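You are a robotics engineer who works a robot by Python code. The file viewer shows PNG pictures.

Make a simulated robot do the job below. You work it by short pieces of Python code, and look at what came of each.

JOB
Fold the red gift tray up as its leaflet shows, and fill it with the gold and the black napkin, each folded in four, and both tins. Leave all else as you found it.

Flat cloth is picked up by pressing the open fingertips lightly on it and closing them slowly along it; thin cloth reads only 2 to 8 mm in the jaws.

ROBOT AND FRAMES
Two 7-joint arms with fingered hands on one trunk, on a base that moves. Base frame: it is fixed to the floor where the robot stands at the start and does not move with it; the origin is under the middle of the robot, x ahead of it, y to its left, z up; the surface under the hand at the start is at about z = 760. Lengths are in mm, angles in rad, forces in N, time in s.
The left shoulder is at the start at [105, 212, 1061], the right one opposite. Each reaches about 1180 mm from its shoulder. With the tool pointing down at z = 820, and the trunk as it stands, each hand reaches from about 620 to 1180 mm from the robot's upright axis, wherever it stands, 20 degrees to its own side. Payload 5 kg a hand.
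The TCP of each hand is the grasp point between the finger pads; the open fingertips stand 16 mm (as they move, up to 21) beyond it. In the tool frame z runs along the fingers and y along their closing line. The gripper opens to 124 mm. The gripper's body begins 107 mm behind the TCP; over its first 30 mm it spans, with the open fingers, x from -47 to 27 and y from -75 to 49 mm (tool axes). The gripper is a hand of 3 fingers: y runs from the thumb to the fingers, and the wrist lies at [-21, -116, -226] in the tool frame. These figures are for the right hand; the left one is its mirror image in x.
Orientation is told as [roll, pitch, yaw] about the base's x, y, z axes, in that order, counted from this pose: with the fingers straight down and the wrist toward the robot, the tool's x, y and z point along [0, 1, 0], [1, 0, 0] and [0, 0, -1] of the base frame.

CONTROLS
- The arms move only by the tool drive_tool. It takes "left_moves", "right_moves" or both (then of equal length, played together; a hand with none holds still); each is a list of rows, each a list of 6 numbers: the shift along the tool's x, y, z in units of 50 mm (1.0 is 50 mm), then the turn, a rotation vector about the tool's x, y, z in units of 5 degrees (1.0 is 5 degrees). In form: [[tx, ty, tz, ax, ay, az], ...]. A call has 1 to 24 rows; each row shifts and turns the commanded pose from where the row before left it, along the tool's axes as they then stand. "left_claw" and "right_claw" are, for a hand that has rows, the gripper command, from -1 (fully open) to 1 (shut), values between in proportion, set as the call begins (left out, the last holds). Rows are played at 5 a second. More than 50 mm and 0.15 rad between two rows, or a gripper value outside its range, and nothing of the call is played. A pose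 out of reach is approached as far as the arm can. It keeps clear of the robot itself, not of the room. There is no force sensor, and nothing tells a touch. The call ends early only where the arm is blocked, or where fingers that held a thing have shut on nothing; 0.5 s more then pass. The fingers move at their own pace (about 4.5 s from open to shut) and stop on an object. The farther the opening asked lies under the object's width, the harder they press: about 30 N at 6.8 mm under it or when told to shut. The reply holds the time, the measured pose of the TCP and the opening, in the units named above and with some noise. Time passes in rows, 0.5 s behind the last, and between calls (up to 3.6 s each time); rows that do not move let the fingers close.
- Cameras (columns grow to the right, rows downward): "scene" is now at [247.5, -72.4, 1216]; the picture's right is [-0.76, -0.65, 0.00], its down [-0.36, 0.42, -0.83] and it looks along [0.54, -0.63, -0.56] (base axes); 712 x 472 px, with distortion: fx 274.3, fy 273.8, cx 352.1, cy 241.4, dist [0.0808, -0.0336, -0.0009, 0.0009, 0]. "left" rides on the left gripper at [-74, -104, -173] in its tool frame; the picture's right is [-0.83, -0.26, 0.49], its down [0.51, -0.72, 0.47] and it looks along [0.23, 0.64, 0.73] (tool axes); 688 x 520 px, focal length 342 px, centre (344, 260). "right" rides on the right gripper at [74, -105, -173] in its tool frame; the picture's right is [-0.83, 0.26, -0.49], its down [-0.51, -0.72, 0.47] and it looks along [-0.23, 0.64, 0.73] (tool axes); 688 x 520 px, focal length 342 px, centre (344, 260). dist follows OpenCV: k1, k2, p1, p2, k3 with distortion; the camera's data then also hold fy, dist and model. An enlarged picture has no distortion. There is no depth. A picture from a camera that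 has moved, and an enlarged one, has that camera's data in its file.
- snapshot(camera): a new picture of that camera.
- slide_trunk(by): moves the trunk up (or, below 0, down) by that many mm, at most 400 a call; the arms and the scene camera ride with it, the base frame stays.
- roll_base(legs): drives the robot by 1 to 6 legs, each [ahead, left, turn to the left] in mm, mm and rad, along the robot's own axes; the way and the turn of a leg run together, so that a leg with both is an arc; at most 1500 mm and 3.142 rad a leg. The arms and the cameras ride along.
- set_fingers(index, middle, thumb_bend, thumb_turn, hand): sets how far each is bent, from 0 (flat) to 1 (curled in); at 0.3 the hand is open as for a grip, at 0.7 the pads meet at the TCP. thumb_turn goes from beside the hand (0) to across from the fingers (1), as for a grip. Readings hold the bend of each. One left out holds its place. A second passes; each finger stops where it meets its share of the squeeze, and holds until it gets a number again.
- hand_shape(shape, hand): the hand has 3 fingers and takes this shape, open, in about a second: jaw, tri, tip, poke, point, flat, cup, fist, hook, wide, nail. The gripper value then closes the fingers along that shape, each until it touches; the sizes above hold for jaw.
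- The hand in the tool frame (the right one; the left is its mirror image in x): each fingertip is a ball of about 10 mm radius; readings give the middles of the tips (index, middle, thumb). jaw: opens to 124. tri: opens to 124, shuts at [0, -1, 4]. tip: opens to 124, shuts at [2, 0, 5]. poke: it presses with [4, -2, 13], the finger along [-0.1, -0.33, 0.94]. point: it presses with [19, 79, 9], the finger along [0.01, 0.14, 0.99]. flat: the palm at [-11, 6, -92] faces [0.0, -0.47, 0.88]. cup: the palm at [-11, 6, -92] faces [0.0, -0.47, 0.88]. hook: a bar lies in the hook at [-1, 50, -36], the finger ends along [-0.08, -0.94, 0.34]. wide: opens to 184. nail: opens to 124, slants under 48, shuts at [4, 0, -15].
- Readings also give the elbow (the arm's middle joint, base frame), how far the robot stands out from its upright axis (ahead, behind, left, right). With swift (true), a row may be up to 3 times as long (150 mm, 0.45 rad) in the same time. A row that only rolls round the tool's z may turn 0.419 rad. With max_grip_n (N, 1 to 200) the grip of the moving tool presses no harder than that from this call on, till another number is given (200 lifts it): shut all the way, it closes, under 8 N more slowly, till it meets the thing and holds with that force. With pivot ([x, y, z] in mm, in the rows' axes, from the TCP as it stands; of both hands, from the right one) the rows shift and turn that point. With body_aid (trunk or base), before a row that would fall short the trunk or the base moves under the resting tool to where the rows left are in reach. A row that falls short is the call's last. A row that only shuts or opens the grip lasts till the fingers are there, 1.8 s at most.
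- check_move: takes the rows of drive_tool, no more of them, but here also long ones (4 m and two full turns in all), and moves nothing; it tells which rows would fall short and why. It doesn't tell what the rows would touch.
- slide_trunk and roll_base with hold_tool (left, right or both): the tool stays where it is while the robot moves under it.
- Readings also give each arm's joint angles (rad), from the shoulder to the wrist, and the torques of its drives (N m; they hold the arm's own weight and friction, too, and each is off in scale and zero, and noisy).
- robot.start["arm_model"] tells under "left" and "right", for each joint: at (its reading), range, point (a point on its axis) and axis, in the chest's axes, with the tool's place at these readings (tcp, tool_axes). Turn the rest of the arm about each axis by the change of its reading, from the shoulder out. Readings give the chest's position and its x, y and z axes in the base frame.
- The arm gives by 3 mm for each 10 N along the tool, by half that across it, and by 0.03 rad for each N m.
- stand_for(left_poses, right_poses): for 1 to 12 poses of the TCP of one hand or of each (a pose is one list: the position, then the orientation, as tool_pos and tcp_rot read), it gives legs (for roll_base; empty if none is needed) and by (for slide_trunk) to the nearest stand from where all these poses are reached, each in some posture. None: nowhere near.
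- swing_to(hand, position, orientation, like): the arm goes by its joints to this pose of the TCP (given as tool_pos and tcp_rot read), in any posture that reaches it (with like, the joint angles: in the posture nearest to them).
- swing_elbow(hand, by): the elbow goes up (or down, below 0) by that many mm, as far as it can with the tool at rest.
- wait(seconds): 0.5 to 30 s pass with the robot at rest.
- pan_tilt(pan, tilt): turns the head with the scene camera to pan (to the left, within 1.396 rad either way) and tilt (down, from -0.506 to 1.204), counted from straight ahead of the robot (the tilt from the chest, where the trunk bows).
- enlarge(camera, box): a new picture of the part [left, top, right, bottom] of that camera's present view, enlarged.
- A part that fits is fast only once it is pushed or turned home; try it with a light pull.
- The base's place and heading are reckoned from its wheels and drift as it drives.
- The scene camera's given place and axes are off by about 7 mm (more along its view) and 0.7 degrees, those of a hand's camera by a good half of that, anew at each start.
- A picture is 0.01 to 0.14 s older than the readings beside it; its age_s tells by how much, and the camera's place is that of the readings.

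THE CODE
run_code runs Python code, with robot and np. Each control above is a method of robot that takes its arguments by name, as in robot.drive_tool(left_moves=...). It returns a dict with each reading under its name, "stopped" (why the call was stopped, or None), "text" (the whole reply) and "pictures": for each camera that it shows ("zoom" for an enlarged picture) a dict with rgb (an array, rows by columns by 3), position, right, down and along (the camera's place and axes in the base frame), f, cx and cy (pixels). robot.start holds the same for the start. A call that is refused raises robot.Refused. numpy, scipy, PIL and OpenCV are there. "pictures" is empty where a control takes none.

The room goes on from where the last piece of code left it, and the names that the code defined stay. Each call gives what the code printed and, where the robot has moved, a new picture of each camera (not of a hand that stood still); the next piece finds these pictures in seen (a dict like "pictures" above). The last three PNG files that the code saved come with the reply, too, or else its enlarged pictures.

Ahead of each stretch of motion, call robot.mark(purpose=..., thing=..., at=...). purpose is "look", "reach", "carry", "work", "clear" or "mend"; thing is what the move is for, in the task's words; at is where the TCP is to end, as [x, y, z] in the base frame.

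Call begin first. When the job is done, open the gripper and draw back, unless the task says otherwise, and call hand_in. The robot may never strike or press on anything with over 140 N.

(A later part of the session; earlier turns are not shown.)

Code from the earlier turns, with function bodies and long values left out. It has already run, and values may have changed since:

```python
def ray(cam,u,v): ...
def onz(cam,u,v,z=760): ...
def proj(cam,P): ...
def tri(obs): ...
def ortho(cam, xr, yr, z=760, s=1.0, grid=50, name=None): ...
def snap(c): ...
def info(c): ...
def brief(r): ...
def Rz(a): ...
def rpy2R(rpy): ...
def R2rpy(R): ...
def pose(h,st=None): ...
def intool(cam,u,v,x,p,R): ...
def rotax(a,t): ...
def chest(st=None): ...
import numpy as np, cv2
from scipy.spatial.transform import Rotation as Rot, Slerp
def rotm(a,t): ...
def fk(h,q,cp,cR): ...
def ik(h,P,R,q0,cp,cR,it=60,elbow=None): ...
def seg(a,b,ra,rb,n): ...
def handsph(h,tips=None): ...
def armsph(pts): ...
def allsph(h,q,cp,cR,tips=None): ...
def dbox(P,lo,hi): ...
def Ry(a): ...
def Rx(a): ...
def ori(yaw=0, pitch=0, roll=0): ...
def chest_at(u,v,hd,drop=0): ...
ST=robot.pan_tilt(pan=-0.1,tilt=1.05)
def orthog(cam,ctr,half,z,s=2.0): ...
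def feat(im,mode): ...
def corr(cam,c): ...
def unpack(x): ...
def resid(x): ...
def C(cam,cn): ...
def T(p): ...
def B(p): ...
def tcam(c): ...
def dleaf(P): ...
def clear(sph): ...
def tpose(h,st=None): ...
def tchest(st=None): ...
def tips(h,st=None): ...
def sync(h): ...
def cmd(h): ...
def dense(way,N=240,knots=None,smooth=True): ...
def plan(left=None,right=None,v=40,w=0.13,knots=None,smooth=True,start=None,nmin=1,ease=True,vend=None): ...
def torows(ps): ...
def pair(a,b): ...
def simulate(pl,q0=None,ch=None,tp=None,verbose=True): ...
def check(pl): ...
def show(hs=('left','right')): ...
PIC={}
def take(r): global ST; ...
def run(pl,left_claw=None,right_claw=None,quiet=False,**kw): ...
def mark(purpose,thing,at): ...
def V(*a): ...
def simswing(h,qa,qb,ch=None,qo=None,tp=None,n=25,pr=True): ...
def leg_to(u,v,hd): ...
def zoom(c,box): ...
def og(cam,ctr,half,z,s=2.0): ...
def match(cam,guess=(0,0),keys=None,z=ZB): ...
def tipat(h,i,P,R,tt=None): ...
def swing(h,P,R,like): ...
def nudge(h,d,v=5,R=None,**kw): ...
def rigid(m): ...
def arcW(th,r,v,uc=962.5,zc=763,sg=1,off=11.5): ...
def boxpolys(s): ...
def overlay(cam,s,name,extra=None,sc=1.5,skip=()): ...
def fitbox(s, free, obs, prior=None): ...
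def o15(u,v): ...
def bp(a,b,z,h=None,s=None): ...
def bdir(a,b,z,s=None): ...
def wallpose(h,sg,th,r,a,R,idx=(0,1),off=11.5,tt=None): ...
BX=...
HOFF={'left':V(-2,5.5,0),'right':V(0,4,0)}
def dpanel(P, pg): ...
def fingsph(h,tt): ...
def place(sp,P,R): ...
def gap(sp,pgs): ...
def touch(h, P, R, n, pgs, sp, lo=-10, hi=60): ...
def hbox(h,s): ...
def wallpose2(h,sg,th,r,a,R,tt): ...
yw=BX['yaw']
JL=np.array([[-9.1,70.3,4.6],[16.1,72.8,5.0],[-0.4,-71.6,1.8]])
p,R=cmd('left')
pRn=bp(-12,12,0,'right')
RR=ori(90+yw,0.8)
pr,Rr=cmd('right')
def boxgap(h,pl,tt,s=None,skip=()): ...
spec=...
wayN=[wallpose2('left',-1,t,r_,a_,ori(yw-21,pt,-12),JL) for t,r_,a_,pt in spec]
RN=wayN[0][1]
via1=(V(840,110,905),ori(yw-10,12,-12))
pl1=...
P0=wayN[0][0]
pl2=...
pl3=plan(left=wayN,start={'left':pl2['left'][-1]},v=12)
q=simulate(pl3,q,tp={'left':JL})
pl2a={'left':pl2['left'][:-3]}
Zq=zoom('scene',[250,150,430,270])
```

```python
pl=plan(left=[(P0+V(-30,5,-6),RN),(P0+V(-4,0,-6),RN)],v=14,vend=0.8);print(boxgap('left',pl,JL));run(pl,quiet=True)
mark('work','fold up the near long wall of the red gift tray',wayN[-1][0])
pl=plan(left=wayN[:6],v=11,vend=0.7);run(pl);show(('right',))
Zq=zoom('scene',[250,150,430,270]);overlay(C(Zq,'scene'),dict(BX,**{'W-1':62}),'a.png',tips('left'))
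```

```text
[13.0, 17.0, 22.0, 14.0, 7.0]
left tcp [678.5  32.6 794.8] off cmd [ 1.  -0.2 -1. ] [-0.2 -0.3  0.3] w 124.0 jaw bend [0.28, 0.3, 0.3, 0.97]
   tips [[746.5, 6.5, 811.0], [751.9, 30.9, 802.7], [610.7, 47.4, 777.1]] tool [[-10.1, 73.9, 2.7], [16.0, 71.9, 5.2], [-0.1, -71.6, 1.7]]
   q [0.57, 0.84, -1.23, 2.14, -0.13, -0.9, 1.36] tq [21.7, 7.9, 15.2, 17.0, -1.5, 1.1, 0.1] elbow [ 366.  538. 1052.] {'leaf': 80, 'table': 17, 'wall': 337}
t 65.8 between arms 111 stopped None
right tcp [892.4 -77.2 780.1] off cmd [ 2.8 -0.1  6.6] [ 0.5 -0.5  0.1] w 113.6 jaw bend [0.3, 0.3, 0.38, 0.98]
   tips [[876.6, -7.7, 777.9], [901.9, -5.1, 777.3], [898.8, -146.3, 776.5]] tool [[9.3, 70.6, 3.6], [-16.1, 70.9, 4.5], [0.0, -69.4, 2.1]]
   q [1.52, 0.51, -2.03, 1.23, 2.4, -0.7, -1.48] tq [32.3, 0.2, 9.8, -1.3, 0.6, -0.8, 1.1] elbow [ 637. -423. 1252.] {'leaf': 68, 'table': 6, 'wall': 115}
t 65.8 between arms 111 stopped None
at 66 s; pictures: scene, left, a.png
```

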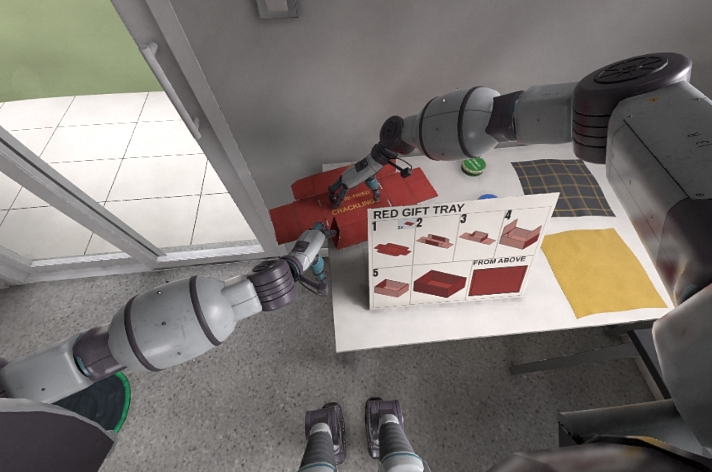

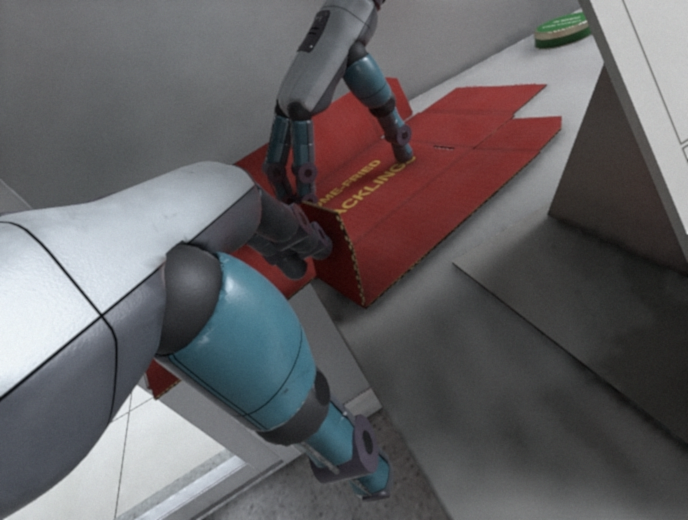

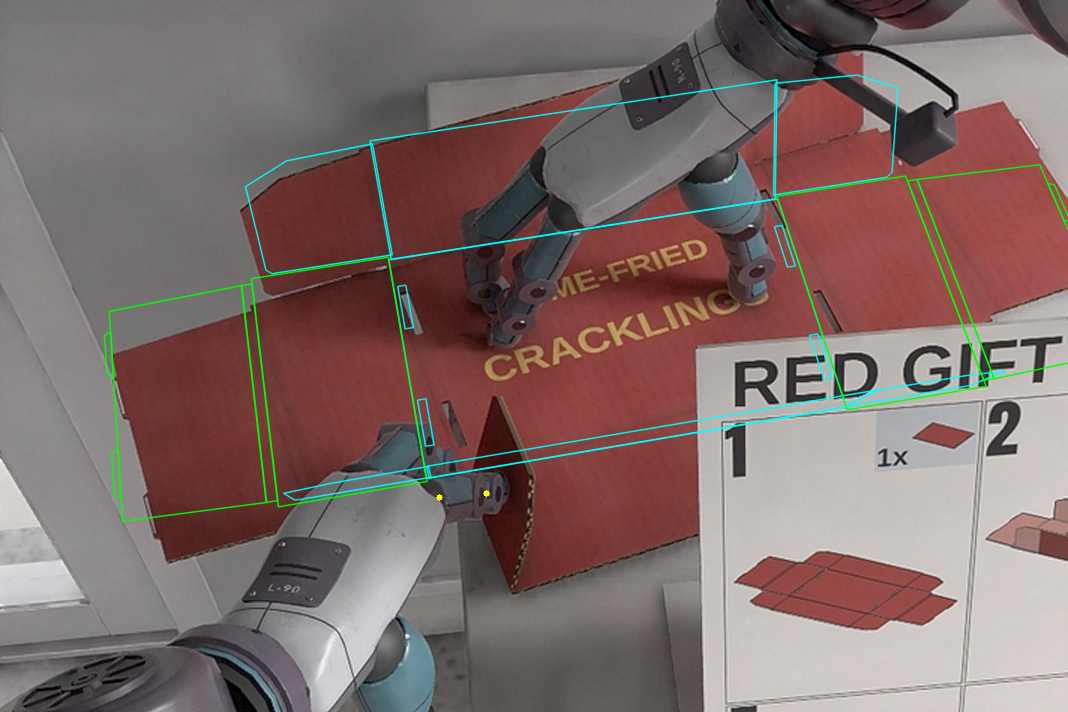

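```python
cs=C(Zq,'scene');cl=C(seen['left'],'left')
s0=dict(BX,yaw=14,**{'W-1':10,'E-1+1':100})
BX=fitbox(s0,['u','v','yaw','W+1','W-1','E-1+1'],[(cs,'I+1',1,o15(168,559)),(cs,'I+1',2,o15(113,354)),(cs,'I-1',2,o15(1003,102)),(cs,'W+1',1+1,o15(366,148)),(cs,'slot+1+1',2,o15(399,288)),(cs,'slot-1+1',2,o15(460,445)),(cs,'W-1',2,o15(513,593)),(cs,'W-1',(1,2),o15(690,536)),(cs,'E-1+1',2,o15(503,399)),(cs,'E-1+1',3,o15(532,466))])
sl=fitbox(BX,['u','v','yaw','W-1','E-1+1'],[(cl,'W-1',2,(364,307)),(cl,'I-1',1,(546,85)),(cl,'I-1',2,(458,88)),(cl,'E-1-1',3,(562,117)),(cl,'E-1+1',3,(334,212)),(cl,'E-1+1',4,(352,243))])
overlay(cs,BX,'a.png');overlay(cl,sl,'b.png',tips('left'))
z=zoom('left',[250,150,500,340])
```

```text
{'u': 889.7, 'v': -77.8, 'yaw': 13.7, 'W+1': 73.5, 'W-1': 5.0, 'E-1+1': 106.8} res [0.0, -0.0, 0.4, -1.3, 0.5, -0.0, -2.0, 0.9, 1.4, 2.6, -0.4, 0.6, 0.3, -1.1, 0.6, -1.4, -4.3, 1.4, 3.4]
{'u': 886.4, 'v': -73.5, 'yaw': 13.0, 'W-1': 4.5, 'E-1+1': 107.9} res [-2.0, 0.9, 1.8, -2.9, -3.1, -2.0, 0.5, -2.1, 1.2, -1.0, -1.2, 3.2]
at 68 s; pictures: a.png, b.png
```

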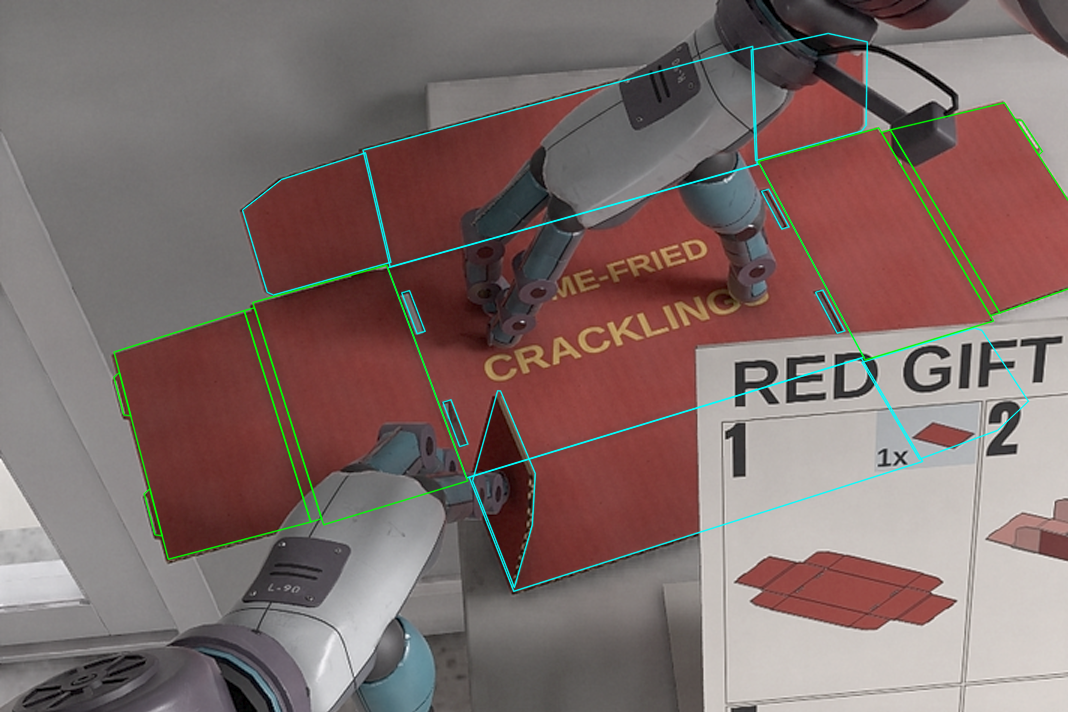

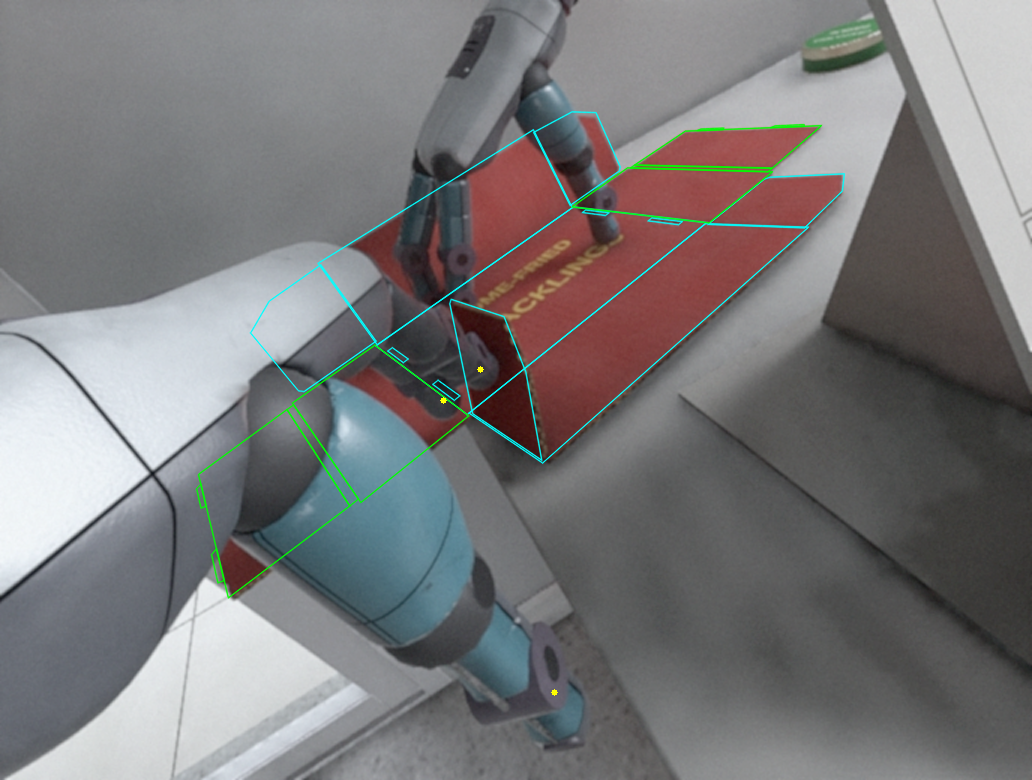

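```python
HOFF['left']=V(-2.5,4.5,0)
BX.update({'W-1':2,'yaw':13.4,'u':889,'v':-78})
yw=BX['yaw']
def earpt(th,x,r,h='left',sg=-1,e=1,gam=90):
    t=np.radians(th);g=np.radians(gam)
    d=V(0,sg*np.cos(t),np.sin(t));n=V(0,-sg*np.sin(t),np.cos(t))
    q=V(e*114.5,sg*76.5,0)+d*r+(V(e,0,0)*np.cos(g)+n*np.sin(g))*x
    return bp(q[0],q[1],q[2],h)
def Rpin(roll,pitch=0): return ori(yw-90,pitch,roll)
print('tool z at roll 25',Rpin(25)[:,2])
SL=np.array([[-8,11.5,5],[16,11.5,5],[0,-12,4.]])
HL=np.array([[-9,44,9],[16,45,9],[0,-45,7.]])
p,R=cmd('left')
g0=earpt(2,50,38);R_=Rpin(20);g0=g0-R_@V(0,0,4)
pre=g0+bdir(22,0,0)
plA=plan(left=[(p+bdir(42,-4,12),R),(p+bdir(62,10,62),ori(yw-45,8,0)),(pre-R_[:,2]*62,R_)],v=30);q=simulate(plA)
print(boxgap('left',plA,JL,dict(BX,**{'E-1+1':59})))
plB=plan(left=[(pre,R_)],start={'left':plA['left'][-1]},v=20);q=simulate(plB,q,tp={'left':HL});print(boxgap('left',plB,HL,dict(BX,**{'E-1+1':59})))
arc=[(earpt(t,50,38)-Rpin(20-0.38*t)@V(0,0,4),Rpin(20-0.38*t)) for t in (2,15,30,45,60,75,92)]
plC=plan(left=arc,start={'left':plB['left'][-1]},v=10);q=simulate(plC,q,tp={'left':SL})
```

```text
tool z at roll 25 [ 0.41111285  0.0979409  -0.90630779]
sim left 13 rows {'leaf': 34, 'table': 17, 'wall': 333, 'err': 0, 'dq': 1} q [ 1.23  0.85 -1.63  2.13  0.61 -0.76  0.11] elbow [ 517.  541. 1194.]
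between arms 96
[-12.0, -11.0, -8.0, 4.0, 19.0, 27.0, 30.0, 34.0, 39.0, 46.0, 56.0, 68.0, 61.0]
sim left 5 rows {'leaf': 41, 'table': 35, 'wall': 317, 'err': 0, 'dq': 0} q [ 1.18  0.81 -1.66  2.    0.58 -0.66  0.08] elbow [ 517.  528. 1172.]
between arms 84
[33.0, 23.0, 18.0, 16.0, 15.0]
sim left 14 rows {'leaf': 34, 'table': 22, 'wall': 152, 'err': 0, 'dq': 2} q [ 1.29  0.61 -1.62  1.38  1.93 -0.82 -0.78] elbow [ 591.  447. 1182.]
between arms 18
at 68 s; pictures: none, as the robot has not moved
```

```python
def claw(w): return float(np.clip(1-2*w/124,-1,1))
mark('mend','ear of the near long wall, as a handle to lift the wall',pre)
take(robot.wait(seconds=5))
run(plA,left_claw=claw(72));show(('right',))
Zq=zoom('scene',[250,150,430,270]);overlay(C(Zq,'scene'),dict(BX,**{'E-1+1':59}),'a.png',tips('left'))
PL=snap('left');overlay(C(PL,'left'),dict(BX,u=BX['u']-2.5,v=BX['v']+4.5,**{'E-1+1':59}),'b.png',tips('left'))
```

```text
left tcp [723.5  26.6 874.4] off cmd [ 0.2 -1.3 -0.9] [ 0.  -0.2 -0.1] w 73.6 jaw bend [0.47, 0.47, 0.46, 0.99]
   tips [[728.6, -19.4, 866.9], [750.0, -14.5, 874.8], [713.3, 73.7, 870.5]] tool [[-7.8, 46.0, 5.1], [15.5, 46.1, 5.3], [-0.5, -48.2, 4.0]]
   q [1.23, 0.85, -1.64, 2.13, 0.6, -0.76, 0.12] tq [31.6, 2.9, 19.9, 11.6, -0.8, 1.1, 0.2] elbow [ 519.  540. 1194.] {'leaf': 39, 'table': 96, 'wall': 340}
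t 76.8 between arms 106 stopped None
right tcp [892.2 -76.  780.1] off cmd [2.6 1.1 6.6] [ 0.4 -0.5  0.1] w 112.8 jaw bend [0.3, 0.3, 0.38, 0.97]
   tips [[876.4, -6.5, 777.9], [901.6, -2.6, 776.8], [896.7, -146.4, 776.1]] tool [[9.3, 70.6, 3.6], [-16.1, 72.2, 5.0], [2.0, -70.5, 2.5]]
   q [1.52, 0.51, -2.03, 1.23, 2.4, -0.69, -1.48] tq [33.0, 1.6, 8.9, -3.2, 0.3, -0.7, 1.0] elbow [ 638. -422. 1252.] {'leaf': 68, 'table': 5, 'wall': 116}
t 76.8 between arms 106 stopped None
at 77 s; pictures: scene, left, a.png, b.png
```

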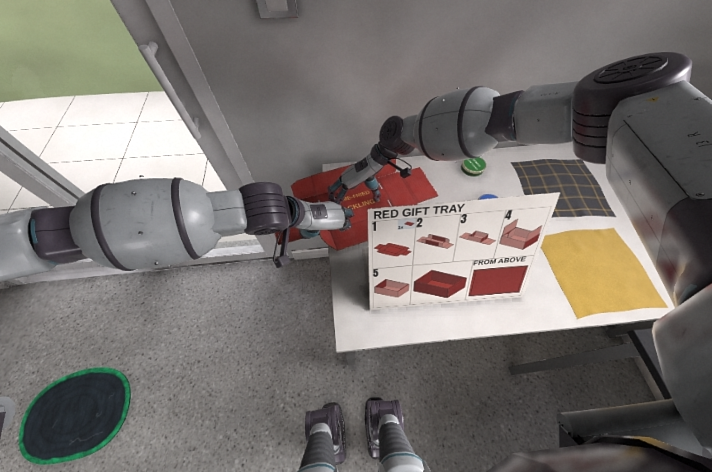

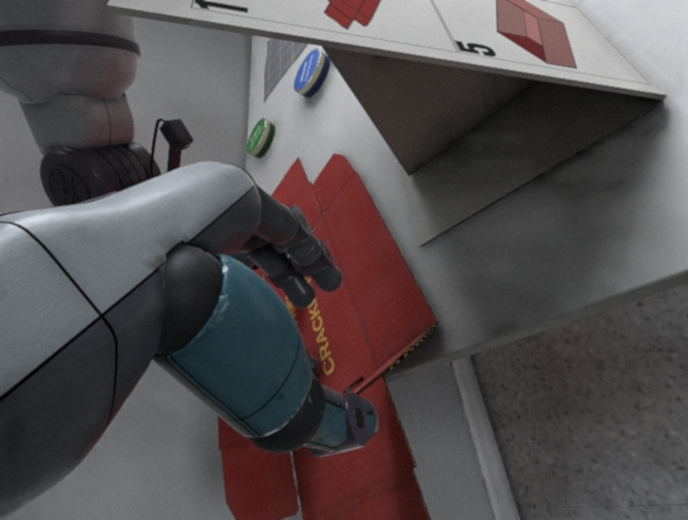

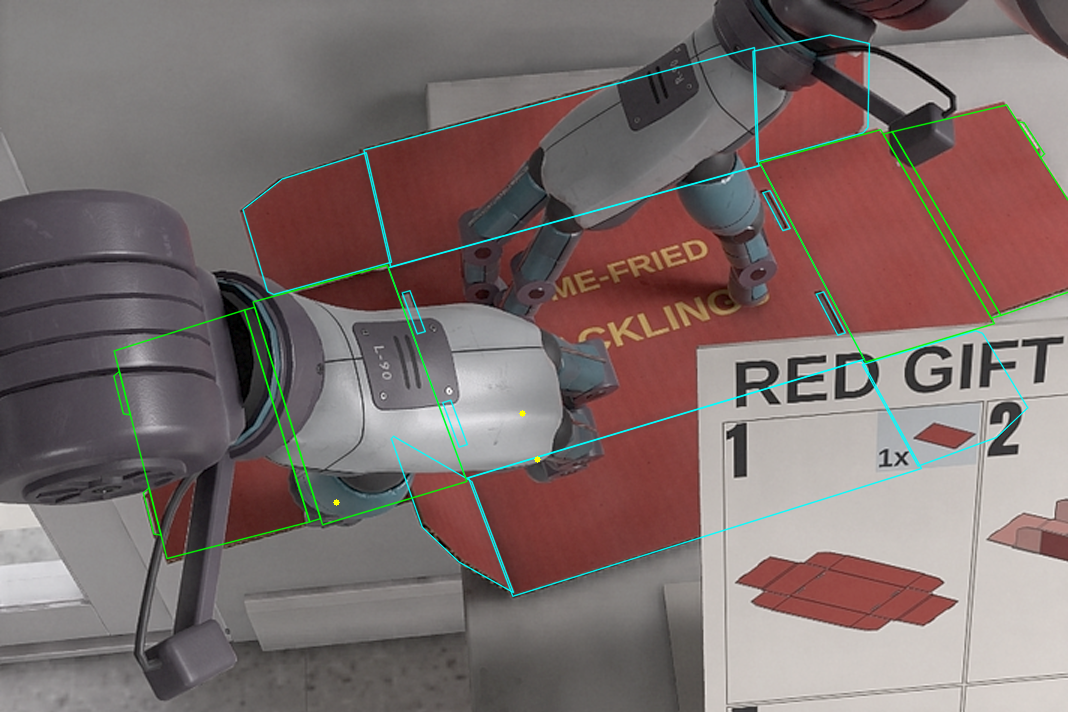

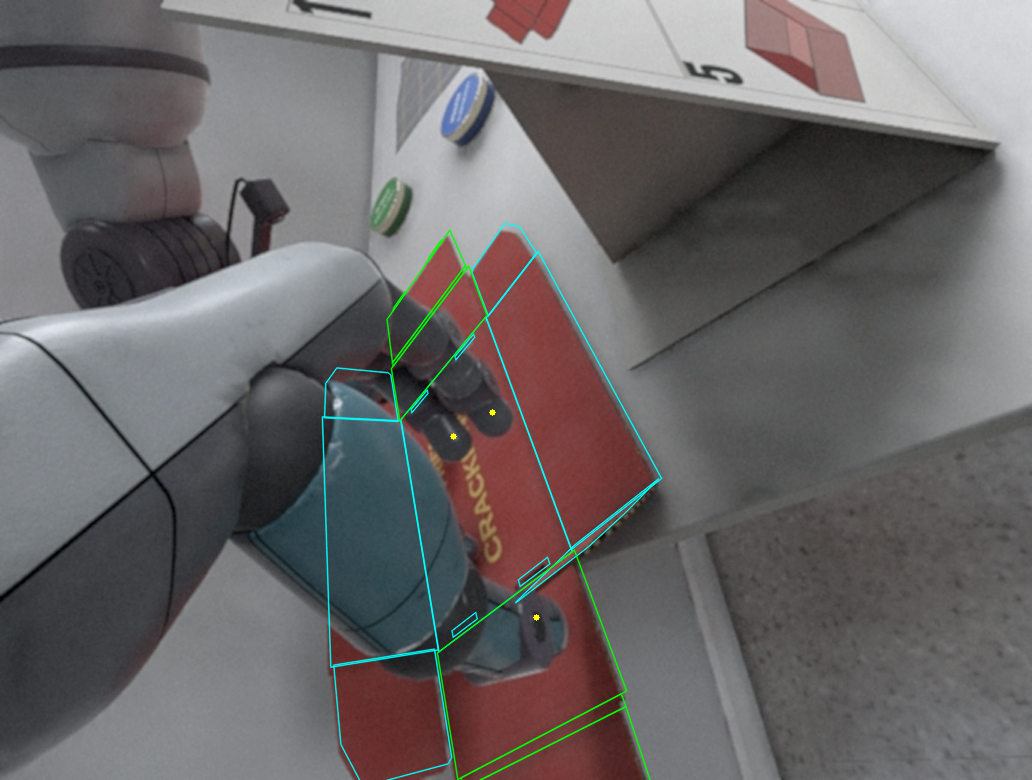

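```python
mark('mend','ear of the near long wall, as a handle to lift the wall',g0)
run(plan(left=[(pre,R_)],v=22,vend=0.6),quiet=True)
pl=plan(left=[(g0,R_)],v=2,ease=False);run(pl,left_claw=1,max_grip_n=14)
take(robot.drive_tool(left_moves=[[0]*6],left_claw=1));show(('left',))
PL=snap('left');overlay(C(PL,'left'),dict(BX,u=BX['u']-2.5,v=BX['v']+4.5,**{'E-1+1':90}),'b.png',tips('left'))
```

```text
left tcp [748.8  10.4 815.5] off cmd [-0.2 -1.1 -1.6] [ 0.  -0.2 -0.1] w 6.0 jaw bend [0.7, 0.7, 0.65, 1.0]
   tips [[744.0, 3.5, 807.8], [767.2, 4.4, 815.8], [745.1, 30.1, 811.9]] tool [[-8.5, 5.6, 5.1], [15.7, 10.0, 5.4], [-0.3, -20.0, 3.7]]
   q [1.18, 0.77, -1.66, 1.98, 0.56, -0.68, 0.1] tq [33.6, 2.5, 19.1, 12.6, -0.8, 1.4, 0.2] elbow [ 531.  510. 1164.] {'leaf': 30, 'table': 37, 'wall': 321}
t 81.2 between arms 89 stopped None
left tcp [748.9  10.1 815.5] off cmd [-0.1 -1.4 -1.6] [-0.1 -0.2 -0.1] w 2.0 jaw bend [0.71, 0.71, 0.67, 1.0]
   tips [[744.0, 4.1, 807.7], [764.4, 9.3, 817.9], [747.6, 24.5, 812.4]] tool [[-8.4, 4.7, 5.2], [14.8, 4.3, 2.9], [0.9, -14.3, 3.6]]
   q [1.18, 0.77, -1.66, 1.98, 0.56, -0.68, 0.1] tq [33.1, 2.9, 19.5, 11.8, -0.6, 1.1, 0.1] elbow [ 531.  510. 1164.] {'leaf': 29, 'table': 36, 'wall': 325}
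t 81.9 between arms 93 stopped None
at 82 s; pictures: scene, left, b.png
```

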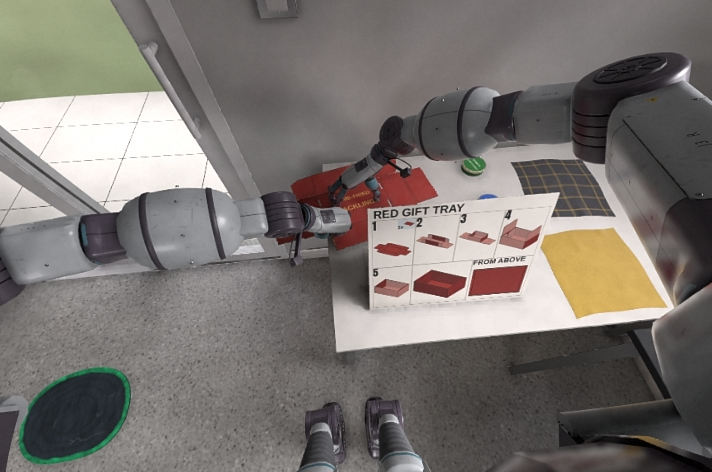

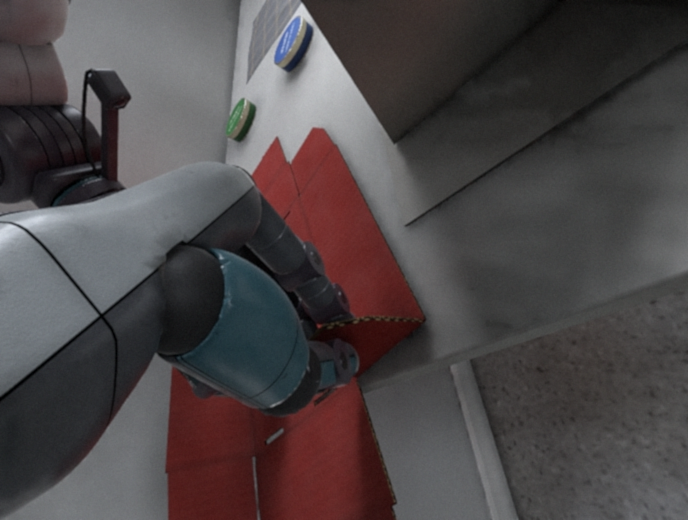

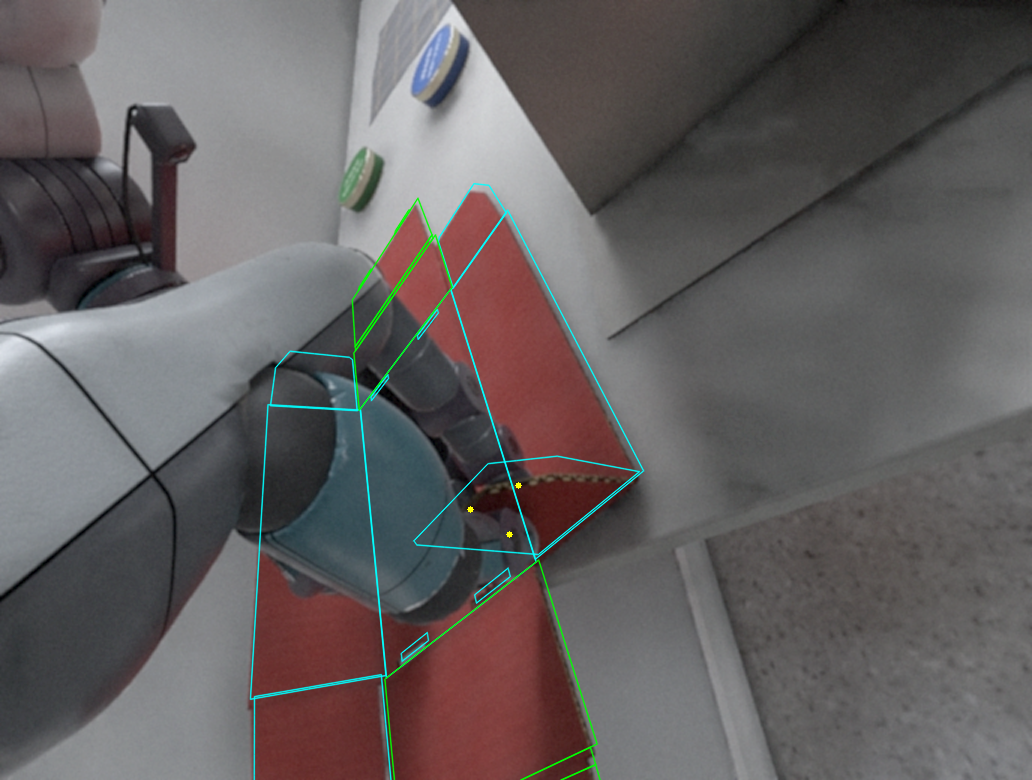

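```python
mark('work','fold up the near long wall of the red gift tray',arc[-1][0])
pl=plan(left=arc[1:4],v=8,vend=0.7);run(pl);show(('right',))
Zq=zoom('scene',[250,150,430,270]);overlay(C(Zq,'scene'),dict(BX,**{'E-1+1':85,'W-1':45}),'a.png',tips('left'))
PL=snap('left');overlay(C(PL,'left'),dict(BX,u=BX['u']-2.5,v=BX['v']+4.5,**{'E-1+1':85,'W-1':45}),'b.png',tips('left'))
```

```text
left tcp [791.5  20.7 827.4] off cmd [-2.1 -1.4 -0.8] [-0.2  0.2  0.1] w 0.2 jaw bend [0.71, 0.71, 0.67, 1.0]
   tips [[784.3, 15.0, 821.5], [809.4, 17.7, 824.1], [789.2, 34.8, 823.8]] tool [[-8.6, 3.8, 5.5], [16.5, 7.1, 4.1], [0.9, -14.3, 3.6]]
   q [1.39, 0.72, -1.78, 1.76, 1.35, -0.56, -0.3] tq [41.4, 1.1, 22.0, 5.7, -1.1, 1.7, -0.1] elbow [ 577.  493. 1225.] {'leaf': 95, 'table': 51, 'wall': 264}
t 83.9 between arms 49 stopped None
right tcp [892.  -75.3 780.1] off cmd [2.5 1.9 6.6] [ 0.2 -0.6 -0.2] w 111.4 jaw bend [0.3, 0.3, 0.38, 0.97]
   tips [[876.6, -5.7, 777.5], [900.7, -2.6, 777.5], [896.5, -143.1, 777.2]] tool [[9.3, 70.6, 3.6], [-15.0, 71.6, 3.9], [1.4, -68.0, 1.8]]
   q [1.52, 0.5, -2.03, 1.23, 2.4, -0.69, -1.47] tq [31.6, 4.6, 7.3, -3.8, 0.3, -1.4, 0.8] elbow [ 638. -422. 1254.] {'leaf': 68, 'table': 6, 'wall': 117}
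t 83.9 between arms 49 stopped None
at 84 s; pictures: scene, left, a.png, b.png
```

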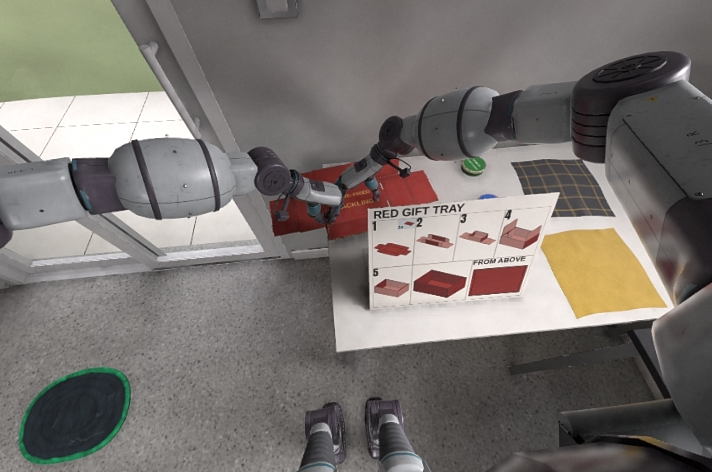

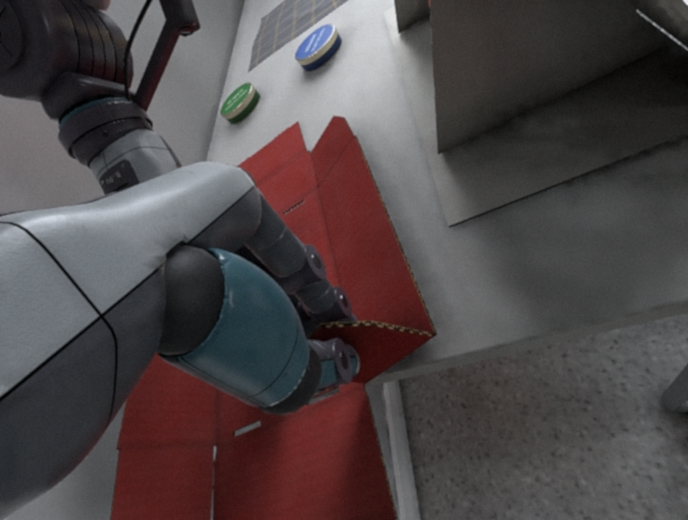

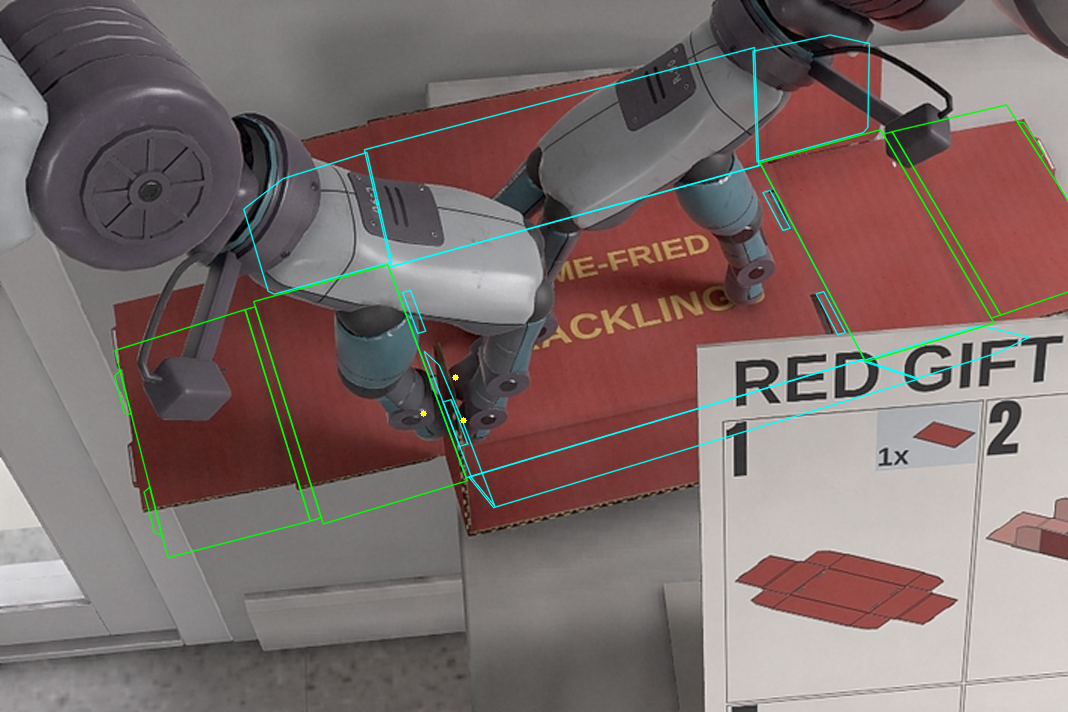

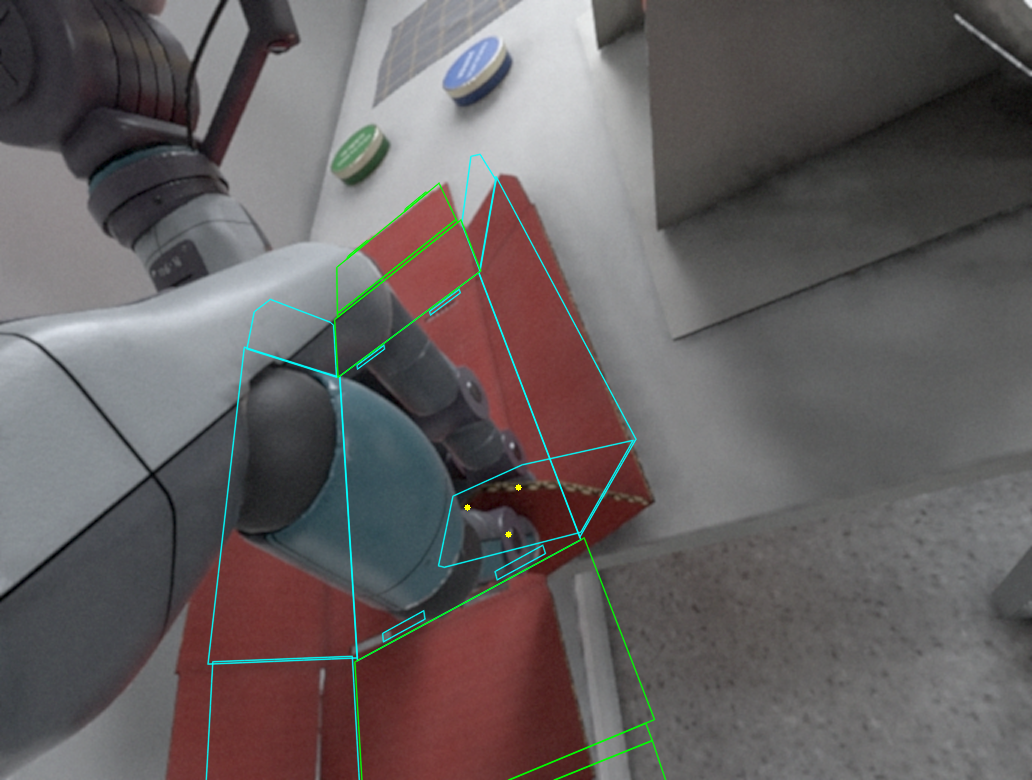

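```python
cs=C(Zq,'scene');cl=C(PL,'left')
def shiftcam(c,d): c=dict(c);c['position']=c['position']-np.array(d,float);return c
cl2=shiftcam(cl,HOFF['left'])
s0=dict(BX,yaw=8,**{'W-1':20,'E-1+1':85})
obs=[(cs,'I+1',1,o15(143,510)),(cs,'I+1',2,o15(116,303)),(cs,'I-1',2,o15(1020,121)),(cs,'W+1',2,o15(367,121)),(cs,'O+1',1,o15(296,489)),(cs,'W-1',2,o15(469,531)),(cs,'W-1',(1,2),o15(690,481)),(cs,'E-1+1',2,o15(440,346)),(cs,'slot-1-1',0,o15(810,296)),
 (cl2,'W-1',2,(435,334)),(cl2,'I-1',1,(298,122)),(cl2,'E-1-1',3,(335,116)),(cl2,'O+1',0,(365,384)),(cl2,'E-1+1',4,(358,322)),(cl2,'E+1+1',5,(118,449))]
S1_=fitbox(s0,['u','v','yaw','z','lean','tilt','W+1','W-1','E-1+1'],obs,prior={'z':4,'lean':3,'tilt':3})
overlay(cs,S1_,'a.png',tips('left'));overlay(cl2,S1_,'b.png',tips('left')-HOFF['left'])
```

```text
{'u': 902.0, 'v': -73.5, 'yaw': 8.5, 'z': 757.8, 'lean': -1.4, 'tilt': 0.3, 'W+1': 65.2, 'W-1': 27.8, 'E-1+1': 96.6} res [0.6, -0.3, -1.5, -0.6, -0.9, -3.5, -1.9, -4.7, 0.6, -0.7, -1.9, -1.9, 2.4, -0.8, -5.1, -2.5, -1.2, -0.0, -0.6, 3.5, 0.5, -0.0, -1.2, 4.0, -0.3, 6.0, -1.3, 5.4, -2.4]
at 84 s; pictures: a.png, b.png
```

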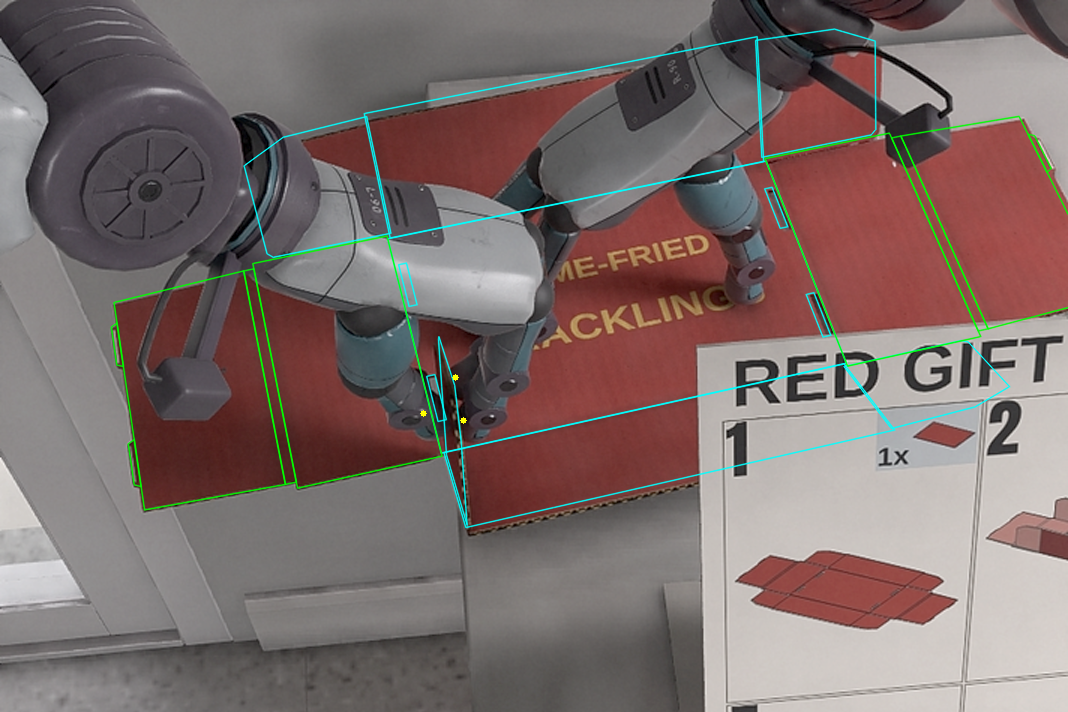

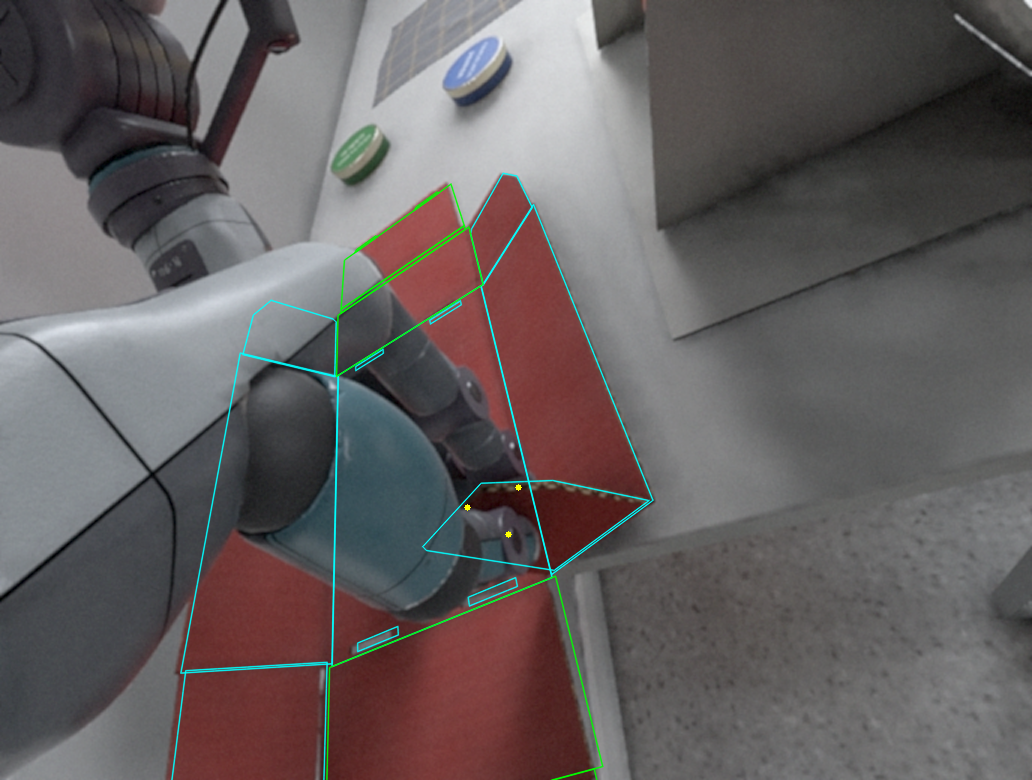

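```python
BX=fitbox(dict(s0,z=762,lean=0,tilt=0),['u','v','yaw','W-1','E-1+1'],obs[:3]+obs[4:9]+obs[9:14])
def earframe(th,gam,h='left',s=None):
    t=np.radians(th);g=np.radians(gam)
    d=V(0,-np.cos(t),np.sin(t));n=V(0,np.sin(t),np.cos(t));ex=V(1,0,0)*np.cos(g)+n*np.sin(g)
    ex,d=bdir(*ex,s=s),bdir(*d,s=s)
    return bp(114.5,-76.5,-1,h,s),np.stack([ex,d,np.cross(ex,d)],1)
o_,F_=earframe(BX['W-1'],BX['E-1+1']);p,R=tpose('left')
pe=F_.T@(p-o_);Re=F_.T@R;print(pe.round(1),Re.round(2),((tips('left')-o_)@F_).round(1))
```

```text
{'u': 900.1, 'v': -72.9, 'yaw': 8.7, 'W-1': 24.8, 'E-1+1': 95.6} res [-1.7, -1.8, -3.5, -0.9, -1.3, -3.1, -0.9, -2.4, -1.9, -1.7, 2.2, -2.3, -6.2, -2.4, -2.5, 1.3, -3.1, 1.5, -3.5, -0.3, -5.4, 2.6, -1.8, 6.9, -3.9]
[54.8 41.4  5.1] [[ 0.45  0.13 -0.88]
 [-0.88 -0.07 -0.46]
 [-0.13  0.99  0.09]] [[46.6 46.2 10.4]
 [59.5 24.4 10.3]
 [50.1 40.  -8.9]]
at 84 s; pictures: none, as the robot has not moved
```

```python
def earpose(th,gam):
    o,F=earframe(th,gam);return (o+F@pe+V(0,0.8,0.8),F@Re)
yw=BX['yaw']
TG=[(28,78),(34,55),(44,33),(58,15),(75,4),(92,0),(108,0),(122,0),(136,0)]
wayY=[earpose(*a) for a in TG]
pRn=bp(-52,14,0,'right');pRn[2]=774.5;RR=ori(90+yw,0.8);pr,Rr=cmd('right')
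plR=plan(right=[(pr+V(2,0,12),Rr),(pRn+V(-3,4,13),RR),(pRn,RR)],v=18);q=simulate(plR)
plY=plan(left=wayY,v=14,w=0.11);simulate(plY,q)
qq=dict(q)
TT=np.array(ST['left_fingertips'])
for (t,g),(P_,R_) in zip(TG,wayY):
    qq['left'],e1,e2,pts=ik('left',P_,R_,qq['left'],*tchest())
    pg=hbox('left',dict(BX,**{'W-1':t,'E-1+1':g}));sp=place(np.vstack([handsph('left')]+fingsph('left',TT)),P_,R_)
    print(t,g,P_.round(),qq['left'].round(2),'wrist',pts[5].round(),'flap gap',round(gap(sp,[pg['O+1'],pg['I+1']])),{k:round(v) for k,v in clear(np.vstack(allsph('left',qq['left'],*tchest(),TT))).items()})
```

```text
sim right 6 rows {'leaf': 68, 'table': 1, 'wall': 77, 'err': 0, 'dq': 0} q [ 1.48  0.49 -1.98  1.06  2.43 -0.85 -1.63] elbow [ 635. -414. 1238.]
between arms 49
sim left 29 rows {'leaf': 95, 'table': 51, 'wall': 211, 'err': 1, 'dq': 3} q [ 1.61  0.71 -2.35  1.59  2.84 -0.11  0.63] elbow [ 591.  499. 1290.]
between arms 98
28 78 [793.  39. 829.] [ 1.26  0.84 -1.69  1.75  1.69 -0.32 -0.59] wrist [ 759.  209. 1015.] flap gap 50 {'leaf': 123, 'table': 55, 'wall': 267}
34 55 [793.  60. 825.] [ 0.75  0.87 -1.15  1.69  2.29 -0.32 -1.21] wrist [727. 275. 943.] flap gap 42 {'leaf': 140, 'table': 58, 'wall': 267}
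44 33 [792.  76. 815.] [ 0.39  0.75 -0.75  1.63  2.6  -0.37 -1.41] wrist [683. 298. 874.] flap gap 32 {'leaf': 153, 'table': 58, 'wall': 271}
58 15 [791.  84. 807.] [ 0.22  0.66 -0.6   1.65  2.76 -0.25 -1.35] wrist [640. 285. 843.] flap gap 22 {'leaf': 161, 'table': 57, 'wall': 280}
75 4 [794.  87. 804.] [ 0.23  0.71 -0.67  1.74  2.84  0.03 -1.11] wrist [623. 266. 863.] flap gap 16 {'leaf': 162, 'table': 58, 'wall': 282}
92 0 [803.  89. 803.] [ 0.58  0.89 -1.12  1.79  2.84  0.27 -0.6 ] wrist [642. 260. 902.] flap gap 12 {'leaf': 167, 'table': 60, 'wall': 265}
108 0 [814.  91. 800.] [ 1.22  0.91 -1.87  1.76  2.84  0.28 -0.02] wrist [685. 266. 931.] flap gap 8 {'leaf': 174, 'table': 61, 'wall': 241}
122 0 [822.  92. 794.] [ 1.52  0.8  -2.24  1.69  2.84  0.13  0.37] wrist [728. 273. 946.] flap gap 4 {'leaf': 180, 'table': 59, 'wall': 223}
136 0 [829.  93. 787.] [ 1.61  0.71 -2.35  1.59  2.84 -0.11  0.63] wrist [773. 280. 950.] flap gap -2 {'leaf': 186, 'table': 56, 'wall': 211}
at 84 s; pictures: none, as the robot has not moved
```

```python
def trace(h,pl,q0=None,ch=None):
    ch=ch or tchest();q=np.array(q0 if q0 is not None else ST[h+'_joint angles'],float);Q=[];E=[]
    for (a,Ra),(b,Rb) in zip(pl[h][:-1],pl[h][1:]):
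        for t in (0.34,0.67,1):
            q,e1,e2,pts=ik(h,a*(1-t)+b*t,Ra@Rot.from_rotvec(t*Rot.from_matrix(Ra.T@Rb).as_rotvec()).as_matrix(),q,*ch,it=12)
        Q.append(q);E.append(pts[3])
    return np.array(Q),np.array(E)
for TG in ([(38,85),(52,70),(66,52),(80,32),(92,14),(108,8),(122,5),(136,5)],[(42,90),(58,80),(72,62),(84,38),(93,16),(108,10),(122,8),(136,8)]):
    wayY=[earpose(*a) for a in TG];plY=plan(left=wayY,v=14,w=0.11);simulate(plY,q)
    Q,E=trace('left',plY);print(Q[::3,4:].round(2).tolist(),E[::3].round().tolist())
    for (t,g),(P_,R_) in zip(TG,wayY):
        pg=hbox('left',dict(BX,**{'W-1':t,'E-1+1':g}));sp=place(np.vstack([handsph('left')]+fingsph('left',TT)),P_,R_)
        print((t,g,round(gap(sp,[pg['O+1'],pg['I+1']])),round(gap(sp,[pg['W+1'],pg['E+1+1']]))),end=' ')
    print()
```

```text
sim left 26 rows {'leaf': 95, 'table': 51, 'wall': 189, 'err': 0, 'dq': 2} q [ 1.51  0.74 -2.22  1.51  2.84 -0.23  0.52] elbow [ 576.  508. 1259.]
between arms 97
[[1.46, -0.55, -0.38], [1.94, -0.6, -0.7], [2.23, -0.65, -0.8], [2.42, -0.6, -0.77], [2.54, -0.45, -0.67], [2.64, -0.2, -0.52], [2.79, 0.02, -0.31], [2.84, 0.02, 0.14], [2.84, -0.18, 0.48]] [[573.0, 496.0, 1224.0], [546.0, 507.0, 1186.0], [516.0, 512.0, 1146.0], [483.0, 519.0, 1117.0], [449.0, 534.0, 1102.0], [423.0, 551.0, 1103.0], [448.0, 564.0, 1143.0], [525.0, 546.0, 1222.0], [571.0, 513.0, 1258.0]]
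(38, 85, 51, 135) (52, 70, 44, 106) (66, 52, 32, 75) (80, 32, 19, 76) (92, 14, 12, 103) (108, 8, 6, 94) (122, 5, 1, 84) (136, 5, -6, 71) 
sim left 26 rows {'leaf': 95, 'table': 44, 'wall': 146, 'err': 0, 'dq': 2} q [ 1.46  0.75 -2.15  1.47  2.84 -0.3   0.47] elbow [ 568.  510. 1241.]
between arms 86
[[1.49, -0.57, -0.4], [1.97, -0.75, -0.7], [2.24, -0.87, -0.76], [2.42, -0.83, -0.71], [2.53, -0.62, -0.59], [2.61, -0.33, -0.46], [2.71, -0.04, -0.26], [2.84, -0.04, 0.09], [2.84, -0.26, 0.42]] [[577.0, 492.0, 1225.0], [572.0, 479.0, 1191.0], [559.0, 470.0, 1156.0], [530.0, 482.0, 1127.0], [487.0, 513.0, 1113.0], [446.0, 543.0, 1111.0], [448.0, 561.0, 1139.0], [519.0, 546.0, 1211.0], [564.0, 515.0, 1241.0]]
(42, 90, 50, 130) (58, 80, 41, 87) (72, 62, 29, 50) (84, 38, 17, 54) (93, 16, 11, 97) (108, 10, 5, 90) (122, 8, -1, 78) (136, 8, -8, 66)
at 84 s; pictures: none, as the robot has not moved
```

```python
show()
TG=[(38,85),(52,70),(66,52),(80,32),(92,14),(108,8),(122,5),(136,5)]
wayY=[earpose(*a) for a in TG]
plY=plan(left=wayY,v=16,w=0.125);print(len(plY['left'])-1);check(plY);
```

```text
left tcp [791.5  20.7 827.4] off cmd [-2.1 -1.4 -0.8] [-0.2  0.2  0.1] w 0.2 jaw bend [0.71, 0.71, 0.67, 1.0]
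   tips [[784.3, 15.0, 821.5], [809.4, 17.7, 824.1], [789.2, 34.8, 823.8]] tool [[-8.6, 3.8, 5.5], [16.5, 7.1, 4.1], [0.9, -14.3, 3.6]]
   q [1.39, 0.72, -1.78, 1.76, 1.35, -0.56, -0.3] tq [41.4, 1.1, 22.0, 5.7, -1.1, 1.7, -0.1] elbow [ 577.  493. 1225.] {'leaf': 95, 'table': 51, 'wall': 264}
right tcp [892.  -75.3 780.1] off cmd [2.5 1.9 6.6] [ 0.2 -0.6 -0.2] w 111.4 jaw bend [0.3, 0.3, 0.38, 0.97]
   tips [[876.6, -5.7, 777.5], [900.7, -2.6, 777.5], [896.5, -143.1, 777.2]] tool [[9.3, 70.6, 3.6], [-15.0, 71.6, 3.9], [1.4, -68.0, 1.8]]
   q [1.52, 0.5, -2.03, 1.23, 2.4, -0.69, -1.47] tq [31.6, 4.6, 7.3, -3.8, 0.3, -1.4, 0.8] elbow [ 638. -422. 1254.] {'leaf': 68, 'table': 6, 'wall': 117}
t 83.9 between arms 49 stopped None
23
check: every row is in reach
left fingertips at the last pose, as now bent (base frame): [[823.0, -201.0, 783.0], [811.0, -186.0, 768.0], [808.0, -193.0, 792.0]]
at 86 s; pictures: scene
```

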